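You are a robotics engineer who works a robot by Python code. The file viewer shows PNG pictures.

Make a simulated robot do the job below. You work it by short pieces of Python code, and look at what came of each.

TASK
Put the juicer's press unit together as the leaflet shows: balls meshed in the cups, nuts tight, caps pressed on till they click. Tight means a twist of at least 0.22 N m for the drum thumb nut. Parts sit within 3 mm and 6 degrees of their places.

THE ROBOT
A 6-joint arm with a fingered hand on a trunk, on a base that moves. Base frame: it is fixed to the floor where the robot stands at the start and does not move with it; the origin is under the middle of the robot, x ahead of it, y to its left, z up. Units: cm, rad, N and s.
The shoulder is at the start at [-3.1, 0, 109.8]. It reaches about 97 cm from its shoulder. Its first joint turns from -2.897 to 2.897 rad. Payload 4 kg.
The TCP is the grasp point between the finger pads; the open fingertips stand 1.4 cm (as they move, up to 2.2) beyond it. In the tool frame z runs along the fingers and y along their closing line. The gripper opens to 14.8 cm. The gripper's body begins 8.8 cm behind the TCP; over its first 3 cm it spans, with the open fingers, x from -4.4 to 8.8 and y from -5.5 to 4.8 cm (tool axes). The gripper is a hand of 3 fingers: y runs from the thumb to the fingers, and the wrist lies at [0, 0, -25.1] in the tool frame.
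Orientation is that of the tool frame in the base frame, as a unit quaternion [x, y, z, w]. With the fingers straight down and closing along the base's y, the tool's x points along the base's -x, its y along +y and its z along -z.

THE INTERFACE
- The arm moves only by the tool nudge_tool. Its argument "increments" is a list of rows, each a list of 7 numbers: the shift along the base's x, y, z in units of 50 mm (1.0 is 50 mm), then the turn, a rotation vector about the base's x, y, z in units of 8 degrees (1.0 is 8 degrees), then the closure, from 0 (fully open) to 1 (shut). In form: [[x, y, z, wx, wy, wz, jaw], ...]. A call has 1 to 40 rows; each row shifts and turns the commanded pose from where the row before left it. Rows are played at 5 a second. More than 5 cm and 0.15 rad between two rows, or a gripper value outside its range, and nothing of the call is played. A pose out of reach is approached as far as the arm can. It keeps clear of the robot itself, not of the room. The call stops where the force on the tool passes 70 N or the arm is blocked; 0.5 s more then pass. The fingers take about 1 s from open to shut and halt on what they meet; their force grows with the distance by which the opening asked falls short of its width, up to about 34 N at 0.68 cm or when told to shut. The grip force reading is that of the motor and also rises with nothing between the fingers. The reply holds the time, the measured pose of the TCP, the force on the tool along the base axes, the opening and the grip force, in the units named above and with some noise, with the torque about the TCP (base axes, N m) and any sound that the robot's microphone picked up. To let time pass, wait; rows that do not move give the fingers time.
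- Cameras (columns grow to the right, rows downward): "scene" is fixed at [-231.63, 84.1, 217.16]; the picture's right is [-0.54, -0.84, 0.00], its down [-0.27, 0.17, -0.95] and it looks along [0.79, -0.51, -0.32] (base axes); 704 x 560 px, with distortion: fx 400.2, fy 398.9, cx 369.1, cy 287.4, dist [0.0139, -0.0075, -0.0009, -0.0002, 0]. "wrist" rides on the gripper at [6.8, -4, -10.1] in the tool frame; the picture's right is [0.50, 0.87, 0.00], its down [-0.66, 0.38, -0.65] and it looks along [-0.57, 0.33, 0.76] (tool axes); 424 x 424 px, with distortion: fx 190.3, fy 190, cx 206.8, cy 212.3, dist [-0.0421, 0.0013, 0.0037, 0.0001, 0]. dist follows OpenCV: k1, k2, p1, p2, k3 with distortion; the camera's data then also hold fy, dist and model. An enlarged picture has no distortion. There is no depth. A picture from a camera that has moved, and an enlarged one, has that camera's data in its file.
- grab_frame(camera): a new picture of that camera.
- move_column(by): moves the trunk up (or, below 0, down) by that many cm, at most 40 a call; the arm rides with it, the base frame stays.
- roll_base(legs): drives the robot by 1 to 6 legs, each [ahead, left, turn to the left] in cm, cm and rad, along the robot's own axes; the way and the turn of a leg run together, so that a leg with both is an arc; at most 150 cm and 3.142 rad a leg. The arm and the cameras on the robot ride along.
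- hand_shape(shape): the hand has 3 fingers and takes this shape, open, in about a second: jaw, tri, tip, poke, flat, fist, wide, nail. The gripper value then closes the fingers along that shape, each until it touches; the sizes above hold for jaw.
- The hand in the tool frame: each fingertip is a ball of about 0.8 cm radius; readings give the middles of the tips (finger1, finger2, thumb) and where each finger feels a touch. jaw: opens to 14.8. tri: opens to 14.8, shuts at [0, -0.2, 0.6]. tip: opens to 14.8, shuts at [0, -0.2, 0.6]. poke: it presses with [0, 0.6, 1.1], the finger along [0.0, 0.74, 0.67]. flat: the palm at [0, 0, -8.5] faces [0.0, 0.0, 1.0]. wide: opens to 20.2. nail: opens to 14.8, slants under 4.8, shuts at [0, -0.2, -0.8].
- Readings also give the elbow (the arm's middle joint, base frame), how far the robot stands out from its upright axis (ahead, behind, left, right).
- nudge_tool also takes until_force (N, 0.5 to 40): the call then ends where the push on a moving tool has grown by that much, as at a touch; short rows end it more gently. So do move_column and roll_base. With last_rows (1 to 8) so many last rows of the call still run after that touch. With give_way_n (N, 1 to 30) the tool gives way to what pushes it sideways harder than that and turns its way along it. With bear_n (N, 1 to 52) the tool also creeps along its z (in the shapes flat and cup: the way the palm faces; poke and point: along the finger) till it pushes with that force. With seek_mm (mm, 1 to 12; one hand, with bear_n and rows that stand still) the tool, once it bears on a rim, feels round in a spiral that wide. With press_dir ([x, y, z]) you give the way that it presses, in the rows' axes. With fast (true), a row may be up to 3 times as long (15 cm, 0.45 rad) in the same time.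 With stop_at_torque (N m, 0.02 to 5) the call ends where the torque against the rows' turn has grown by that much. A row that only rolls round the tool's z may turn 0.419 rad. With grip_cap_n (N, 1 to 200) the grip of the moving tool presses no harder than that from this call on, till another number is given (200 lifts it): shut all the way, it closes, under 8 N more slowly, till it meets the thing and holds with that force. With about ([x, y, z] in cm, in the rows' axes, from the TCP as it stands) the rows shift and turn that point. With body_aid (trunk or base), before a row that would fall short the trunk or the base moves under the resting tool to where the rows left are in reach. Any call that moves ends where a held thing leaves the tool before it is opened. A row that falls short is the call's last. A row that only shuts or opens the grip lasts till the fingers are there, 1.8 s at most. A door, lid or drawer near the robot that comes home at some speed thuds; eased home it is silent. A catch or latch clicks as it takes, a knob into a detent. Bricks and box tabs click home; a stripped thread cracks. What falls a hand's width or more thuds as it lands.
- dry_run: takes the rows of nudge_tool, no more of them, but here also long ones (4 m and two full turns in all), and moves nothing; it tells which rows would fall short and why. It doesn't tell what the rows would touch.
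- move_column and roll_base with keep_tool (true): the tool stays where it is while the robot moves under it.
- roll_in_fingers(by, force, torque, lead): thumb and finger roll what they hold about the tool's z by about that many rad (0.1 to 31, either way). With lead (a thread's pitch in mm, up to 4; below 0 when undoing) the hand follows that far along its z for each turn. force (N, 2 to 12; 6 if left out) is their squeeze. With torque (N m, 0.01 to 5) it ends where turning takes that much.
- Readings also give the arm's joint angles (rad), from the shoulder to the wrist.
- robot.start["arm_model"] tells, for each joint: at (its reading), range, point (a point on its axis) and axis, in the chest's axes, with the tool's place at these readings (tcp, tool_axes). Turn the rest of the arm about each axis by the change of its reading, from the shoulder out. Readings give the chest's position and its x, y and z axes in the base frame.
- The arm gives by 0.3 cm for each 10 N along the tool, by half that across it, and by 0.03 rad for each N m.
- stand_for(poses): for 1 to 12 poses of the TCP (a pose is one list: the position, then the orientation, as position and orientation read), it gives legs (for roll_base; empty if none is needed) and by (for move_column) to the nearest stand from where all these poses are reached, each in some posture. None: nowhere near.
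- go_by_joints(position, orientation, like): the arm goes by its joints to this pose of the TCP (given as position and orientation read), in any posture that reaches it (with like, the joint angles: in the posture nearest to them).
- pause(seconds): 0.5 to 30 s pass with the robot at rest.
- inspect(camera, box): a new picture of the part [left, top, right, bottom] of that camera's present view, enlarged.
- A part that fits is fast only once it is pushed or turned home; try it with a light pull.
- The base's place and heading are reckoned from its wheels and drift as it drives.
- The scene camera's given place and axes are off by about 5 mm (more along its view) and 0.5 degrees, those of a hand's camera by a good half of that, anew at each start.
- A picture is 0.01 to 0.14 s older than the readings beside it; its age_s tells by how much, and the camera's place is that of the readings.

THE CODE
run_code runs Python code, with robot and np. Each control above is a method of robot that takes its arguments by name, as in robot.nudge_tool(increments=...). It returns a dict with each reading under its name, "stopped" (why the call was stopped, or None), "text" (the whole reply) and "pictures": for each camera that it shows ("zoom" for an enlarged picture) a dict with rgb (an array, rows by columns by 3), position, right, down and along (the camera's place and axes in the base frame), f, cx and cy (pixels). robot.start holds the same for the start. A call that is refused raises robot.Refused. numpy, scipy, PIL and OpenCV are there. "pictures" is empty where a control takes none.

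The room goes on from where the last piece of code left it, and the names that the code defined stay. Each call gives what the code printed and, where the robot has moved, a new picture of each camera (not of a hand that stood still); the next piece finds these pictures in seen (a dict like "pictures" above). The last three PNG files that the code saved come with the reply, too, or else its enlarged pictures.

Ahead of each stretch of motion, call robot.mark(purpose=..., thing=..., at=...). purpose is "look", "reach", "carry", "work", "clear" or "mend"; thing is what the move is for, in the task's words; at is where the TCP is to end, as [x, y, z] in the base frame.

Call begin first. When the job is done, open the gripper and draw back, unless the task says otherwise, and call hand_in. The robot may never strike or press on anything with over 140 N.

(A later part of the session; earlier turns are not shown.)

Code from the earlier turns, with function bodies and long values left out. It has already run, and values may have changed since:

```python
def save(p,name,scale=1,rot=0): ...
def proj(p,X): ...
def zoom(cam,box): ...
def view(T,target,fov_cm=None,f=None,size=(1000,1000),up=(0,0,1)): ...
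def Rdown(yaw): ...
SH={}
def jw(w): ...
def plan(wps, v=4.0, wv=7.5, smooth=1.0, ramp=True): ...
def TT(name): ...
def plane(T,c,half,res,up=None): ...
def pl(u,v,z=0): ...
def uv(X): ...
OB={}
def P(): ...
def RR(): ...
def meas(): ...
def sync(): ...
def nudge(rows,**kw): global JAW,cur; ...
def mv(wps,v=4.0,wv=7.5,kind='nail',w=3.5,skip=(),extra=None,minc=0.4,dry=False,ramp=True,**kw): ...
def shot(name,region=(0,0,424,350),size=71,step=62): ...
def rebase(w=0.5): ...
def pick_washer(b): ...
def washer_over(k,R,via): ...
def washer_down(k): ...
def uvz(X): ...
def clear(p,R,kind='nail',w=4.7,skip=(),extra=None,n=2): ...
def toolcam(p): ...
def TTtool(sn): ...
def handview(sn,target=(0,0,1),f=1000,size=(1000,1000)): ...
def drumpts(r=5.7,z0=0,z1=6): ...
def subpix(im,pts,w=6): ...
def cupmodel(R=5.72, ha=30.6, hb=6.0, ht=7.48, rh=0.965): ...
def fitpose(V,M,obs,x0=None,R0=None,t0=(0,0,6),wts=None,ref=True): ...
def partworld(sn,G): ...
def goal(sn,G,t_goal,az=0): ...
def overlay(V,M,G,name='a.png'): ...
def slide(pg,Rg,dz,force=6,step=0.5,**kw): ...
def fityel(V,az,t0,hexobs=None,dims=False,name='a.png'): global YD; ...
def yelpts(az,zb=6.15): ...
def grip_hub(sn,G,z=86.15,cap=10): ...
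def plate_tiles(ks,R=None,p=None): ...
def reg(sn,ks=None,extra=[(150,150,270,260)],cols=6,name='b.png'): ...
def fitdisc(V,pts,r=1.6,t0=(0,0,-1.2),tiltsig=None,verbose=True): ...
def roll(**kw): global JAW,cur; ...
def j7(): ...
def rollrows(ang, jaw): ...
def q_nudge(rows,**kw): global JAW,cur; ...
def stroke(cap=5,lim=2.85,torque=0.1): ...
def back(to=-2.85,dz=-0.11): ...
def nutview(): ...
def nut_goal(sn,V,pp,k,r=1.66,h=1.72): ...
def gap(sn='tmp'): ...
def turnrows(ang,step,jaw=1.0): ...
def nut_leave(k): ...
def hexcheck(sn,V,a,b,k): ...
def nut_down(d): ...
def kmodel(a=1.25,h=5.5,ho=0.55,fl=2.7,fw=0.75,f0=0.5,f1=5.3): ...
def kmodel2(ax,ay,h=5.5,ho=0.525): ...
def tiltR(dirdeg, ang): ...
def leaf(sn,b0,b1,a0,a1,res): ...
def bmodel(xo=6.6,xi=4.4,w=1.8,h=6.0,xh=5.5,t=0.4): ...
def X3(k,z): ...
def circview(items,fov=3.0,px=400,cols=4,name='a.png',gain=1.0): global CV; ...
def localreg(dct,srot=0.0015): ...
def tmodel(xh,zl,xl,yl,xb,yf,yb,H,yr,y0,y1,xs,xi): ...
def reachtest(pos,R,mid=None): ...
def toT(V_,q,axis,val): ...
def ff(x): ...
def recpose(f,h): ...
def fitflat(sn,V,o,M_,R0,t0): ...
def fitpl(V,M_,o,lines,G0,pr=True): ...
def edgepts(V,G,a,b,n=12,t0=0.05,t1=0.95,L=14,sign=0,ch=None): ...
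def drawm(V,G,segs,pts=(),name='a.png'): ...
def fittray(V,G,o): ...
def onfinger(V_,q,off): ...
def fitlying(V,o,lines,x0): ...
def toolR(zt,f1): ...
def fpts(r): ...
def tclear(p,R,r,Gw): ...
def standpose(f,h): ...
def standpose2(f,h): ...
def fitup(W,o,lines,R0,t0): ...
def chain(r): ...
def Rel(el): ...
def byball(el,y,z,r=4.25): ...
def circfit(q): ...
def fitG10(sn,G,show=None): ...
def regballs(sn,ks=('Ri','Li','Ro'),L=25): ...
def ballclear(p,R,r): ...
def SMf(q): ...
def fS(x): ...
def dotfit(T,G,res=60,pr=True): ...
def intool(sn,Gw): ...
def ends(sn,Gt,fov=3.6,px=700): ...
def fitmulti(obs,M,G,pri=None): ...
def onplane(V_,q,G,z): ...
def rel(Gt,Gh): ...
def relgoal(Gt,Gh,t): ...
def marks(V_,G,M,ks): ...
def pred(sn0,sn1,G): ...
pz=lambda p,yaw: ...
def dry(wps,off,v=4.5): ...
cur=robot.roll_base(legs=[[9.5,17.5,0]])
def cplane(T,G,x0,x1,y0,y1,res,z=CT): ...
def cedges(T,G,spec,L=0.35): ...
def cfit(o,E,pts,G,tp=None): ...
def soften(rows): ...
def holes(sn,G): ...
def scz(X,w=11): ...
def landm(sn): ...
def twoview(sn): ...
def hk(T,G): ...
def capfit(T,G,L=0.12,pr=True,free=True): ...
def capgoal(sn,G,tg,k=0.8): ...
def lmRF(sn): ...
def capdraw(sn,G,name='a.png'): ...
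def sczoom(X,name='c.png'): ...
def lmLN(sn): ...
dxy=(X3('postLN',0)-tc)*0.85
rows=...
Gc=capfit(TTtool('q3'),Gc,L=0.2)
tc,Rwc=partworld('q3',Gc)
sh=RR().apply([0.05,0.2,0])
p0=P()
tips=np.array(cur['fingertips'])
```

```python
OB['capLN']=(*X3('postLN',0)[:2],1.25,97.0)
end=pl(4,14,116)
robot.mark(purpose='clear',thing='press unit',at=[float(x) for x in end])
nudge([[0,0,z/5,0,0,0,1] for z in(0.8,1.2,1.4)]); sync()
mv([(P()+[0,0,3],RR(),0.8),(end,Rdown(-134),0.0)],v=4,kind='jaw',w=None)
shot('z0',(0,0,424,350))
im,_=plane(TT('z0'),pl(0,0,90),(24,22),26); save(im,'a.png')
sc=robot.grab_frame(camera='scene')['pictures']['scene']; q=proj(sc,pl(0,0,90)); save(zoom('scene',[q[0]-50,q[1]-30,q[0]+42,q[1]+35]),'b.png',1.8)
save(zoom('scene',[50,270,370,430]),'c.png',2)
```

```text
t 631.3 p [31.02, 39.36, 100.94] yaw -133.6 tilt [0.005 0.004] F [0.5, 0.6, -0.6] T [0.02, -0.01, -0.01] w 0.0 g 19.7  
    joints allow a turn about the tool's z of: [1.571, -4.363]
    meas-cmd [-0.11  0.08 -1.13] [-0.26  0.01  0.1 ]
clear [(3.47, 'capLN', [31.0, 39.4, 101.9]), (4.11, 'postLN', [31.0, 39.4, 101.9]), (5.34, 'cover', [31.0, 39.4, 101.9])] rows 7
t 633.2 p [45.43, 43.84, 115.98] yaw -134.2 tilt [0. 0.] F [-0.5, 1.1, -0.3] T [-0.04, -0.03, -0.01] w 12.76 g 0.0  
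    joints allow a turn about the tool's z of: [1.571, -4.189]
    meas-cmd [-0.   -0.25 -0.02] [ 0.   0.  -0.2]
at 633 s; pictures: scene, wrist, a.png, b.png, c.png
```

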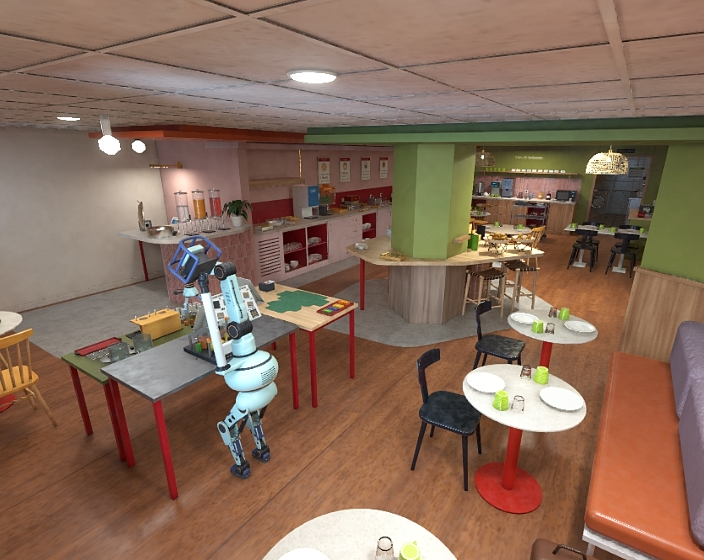

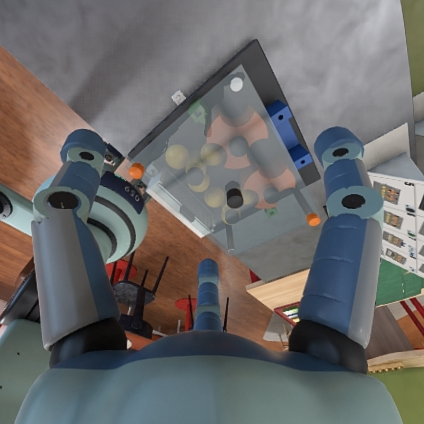

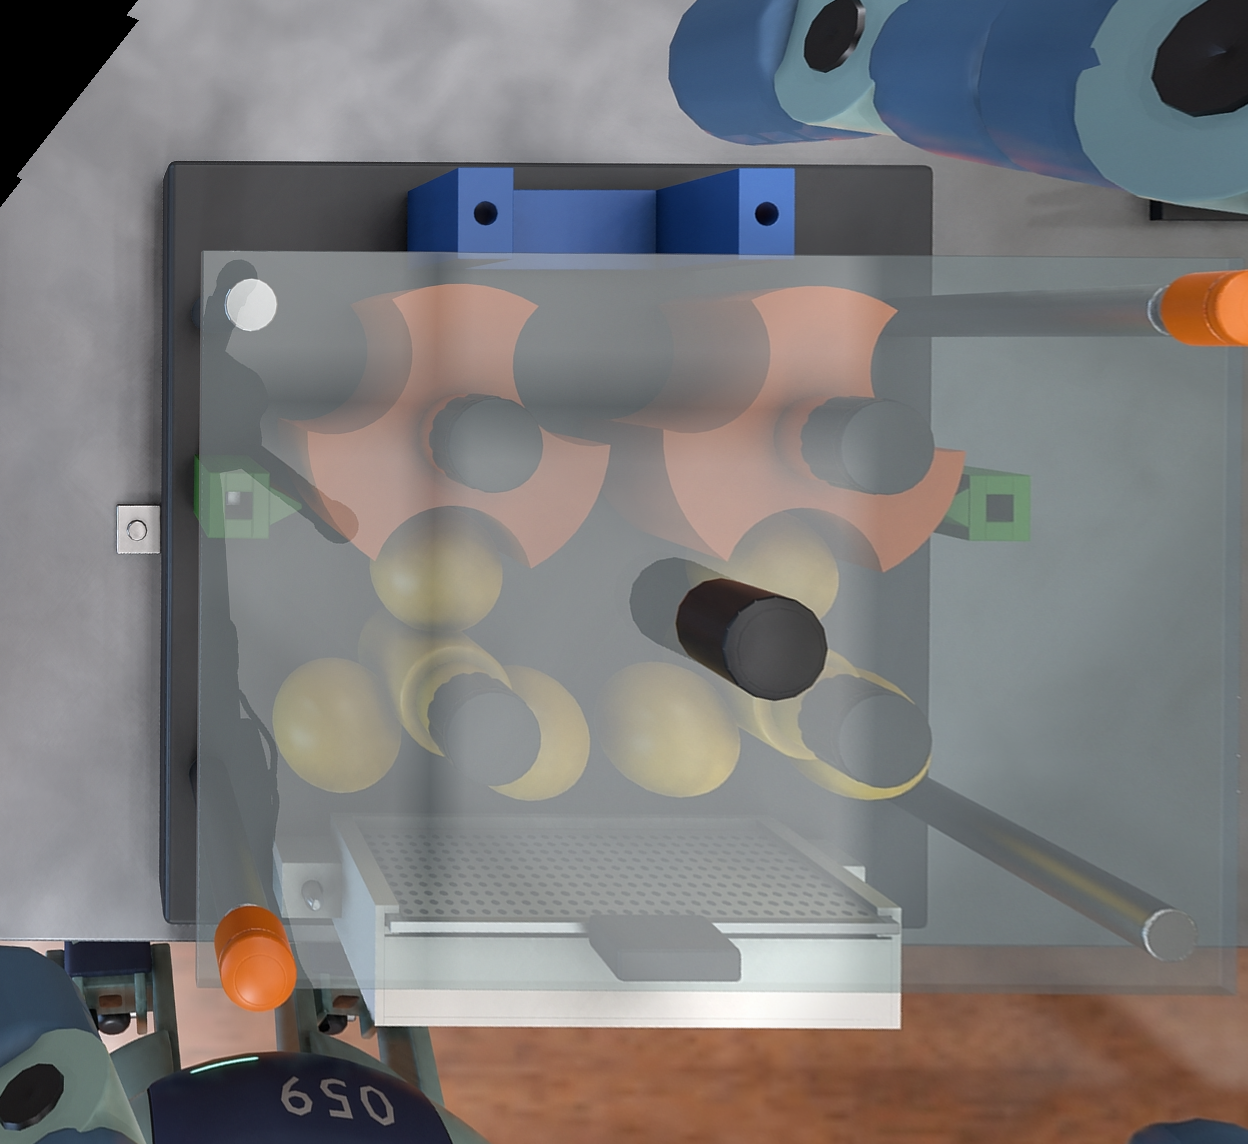

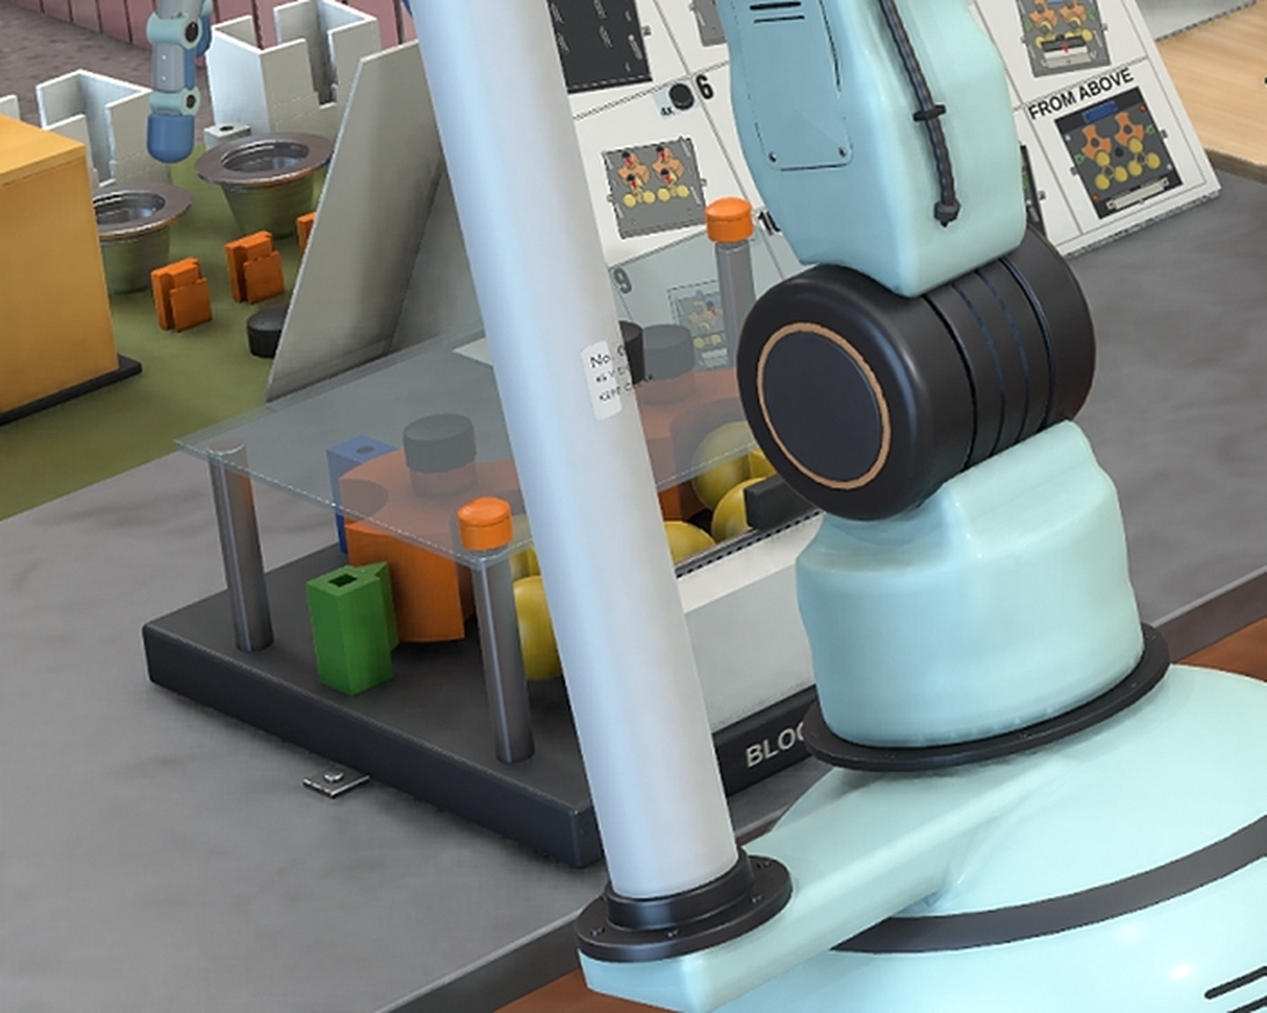

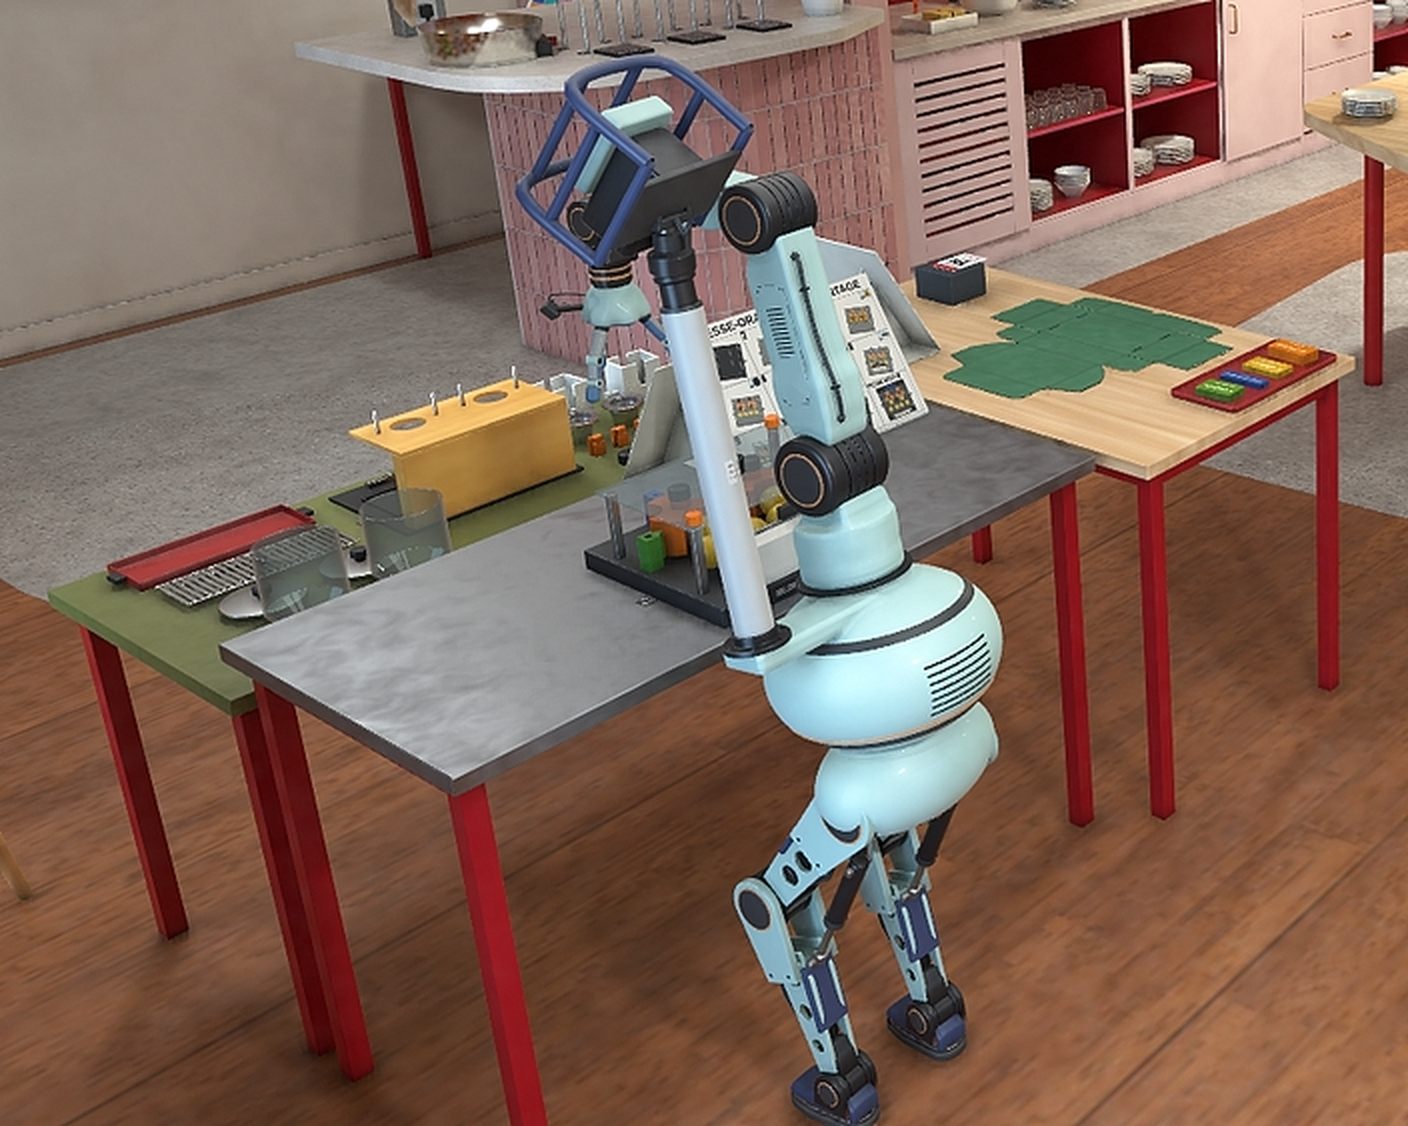

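Request:
hand_in()

```text
Handed in.
```

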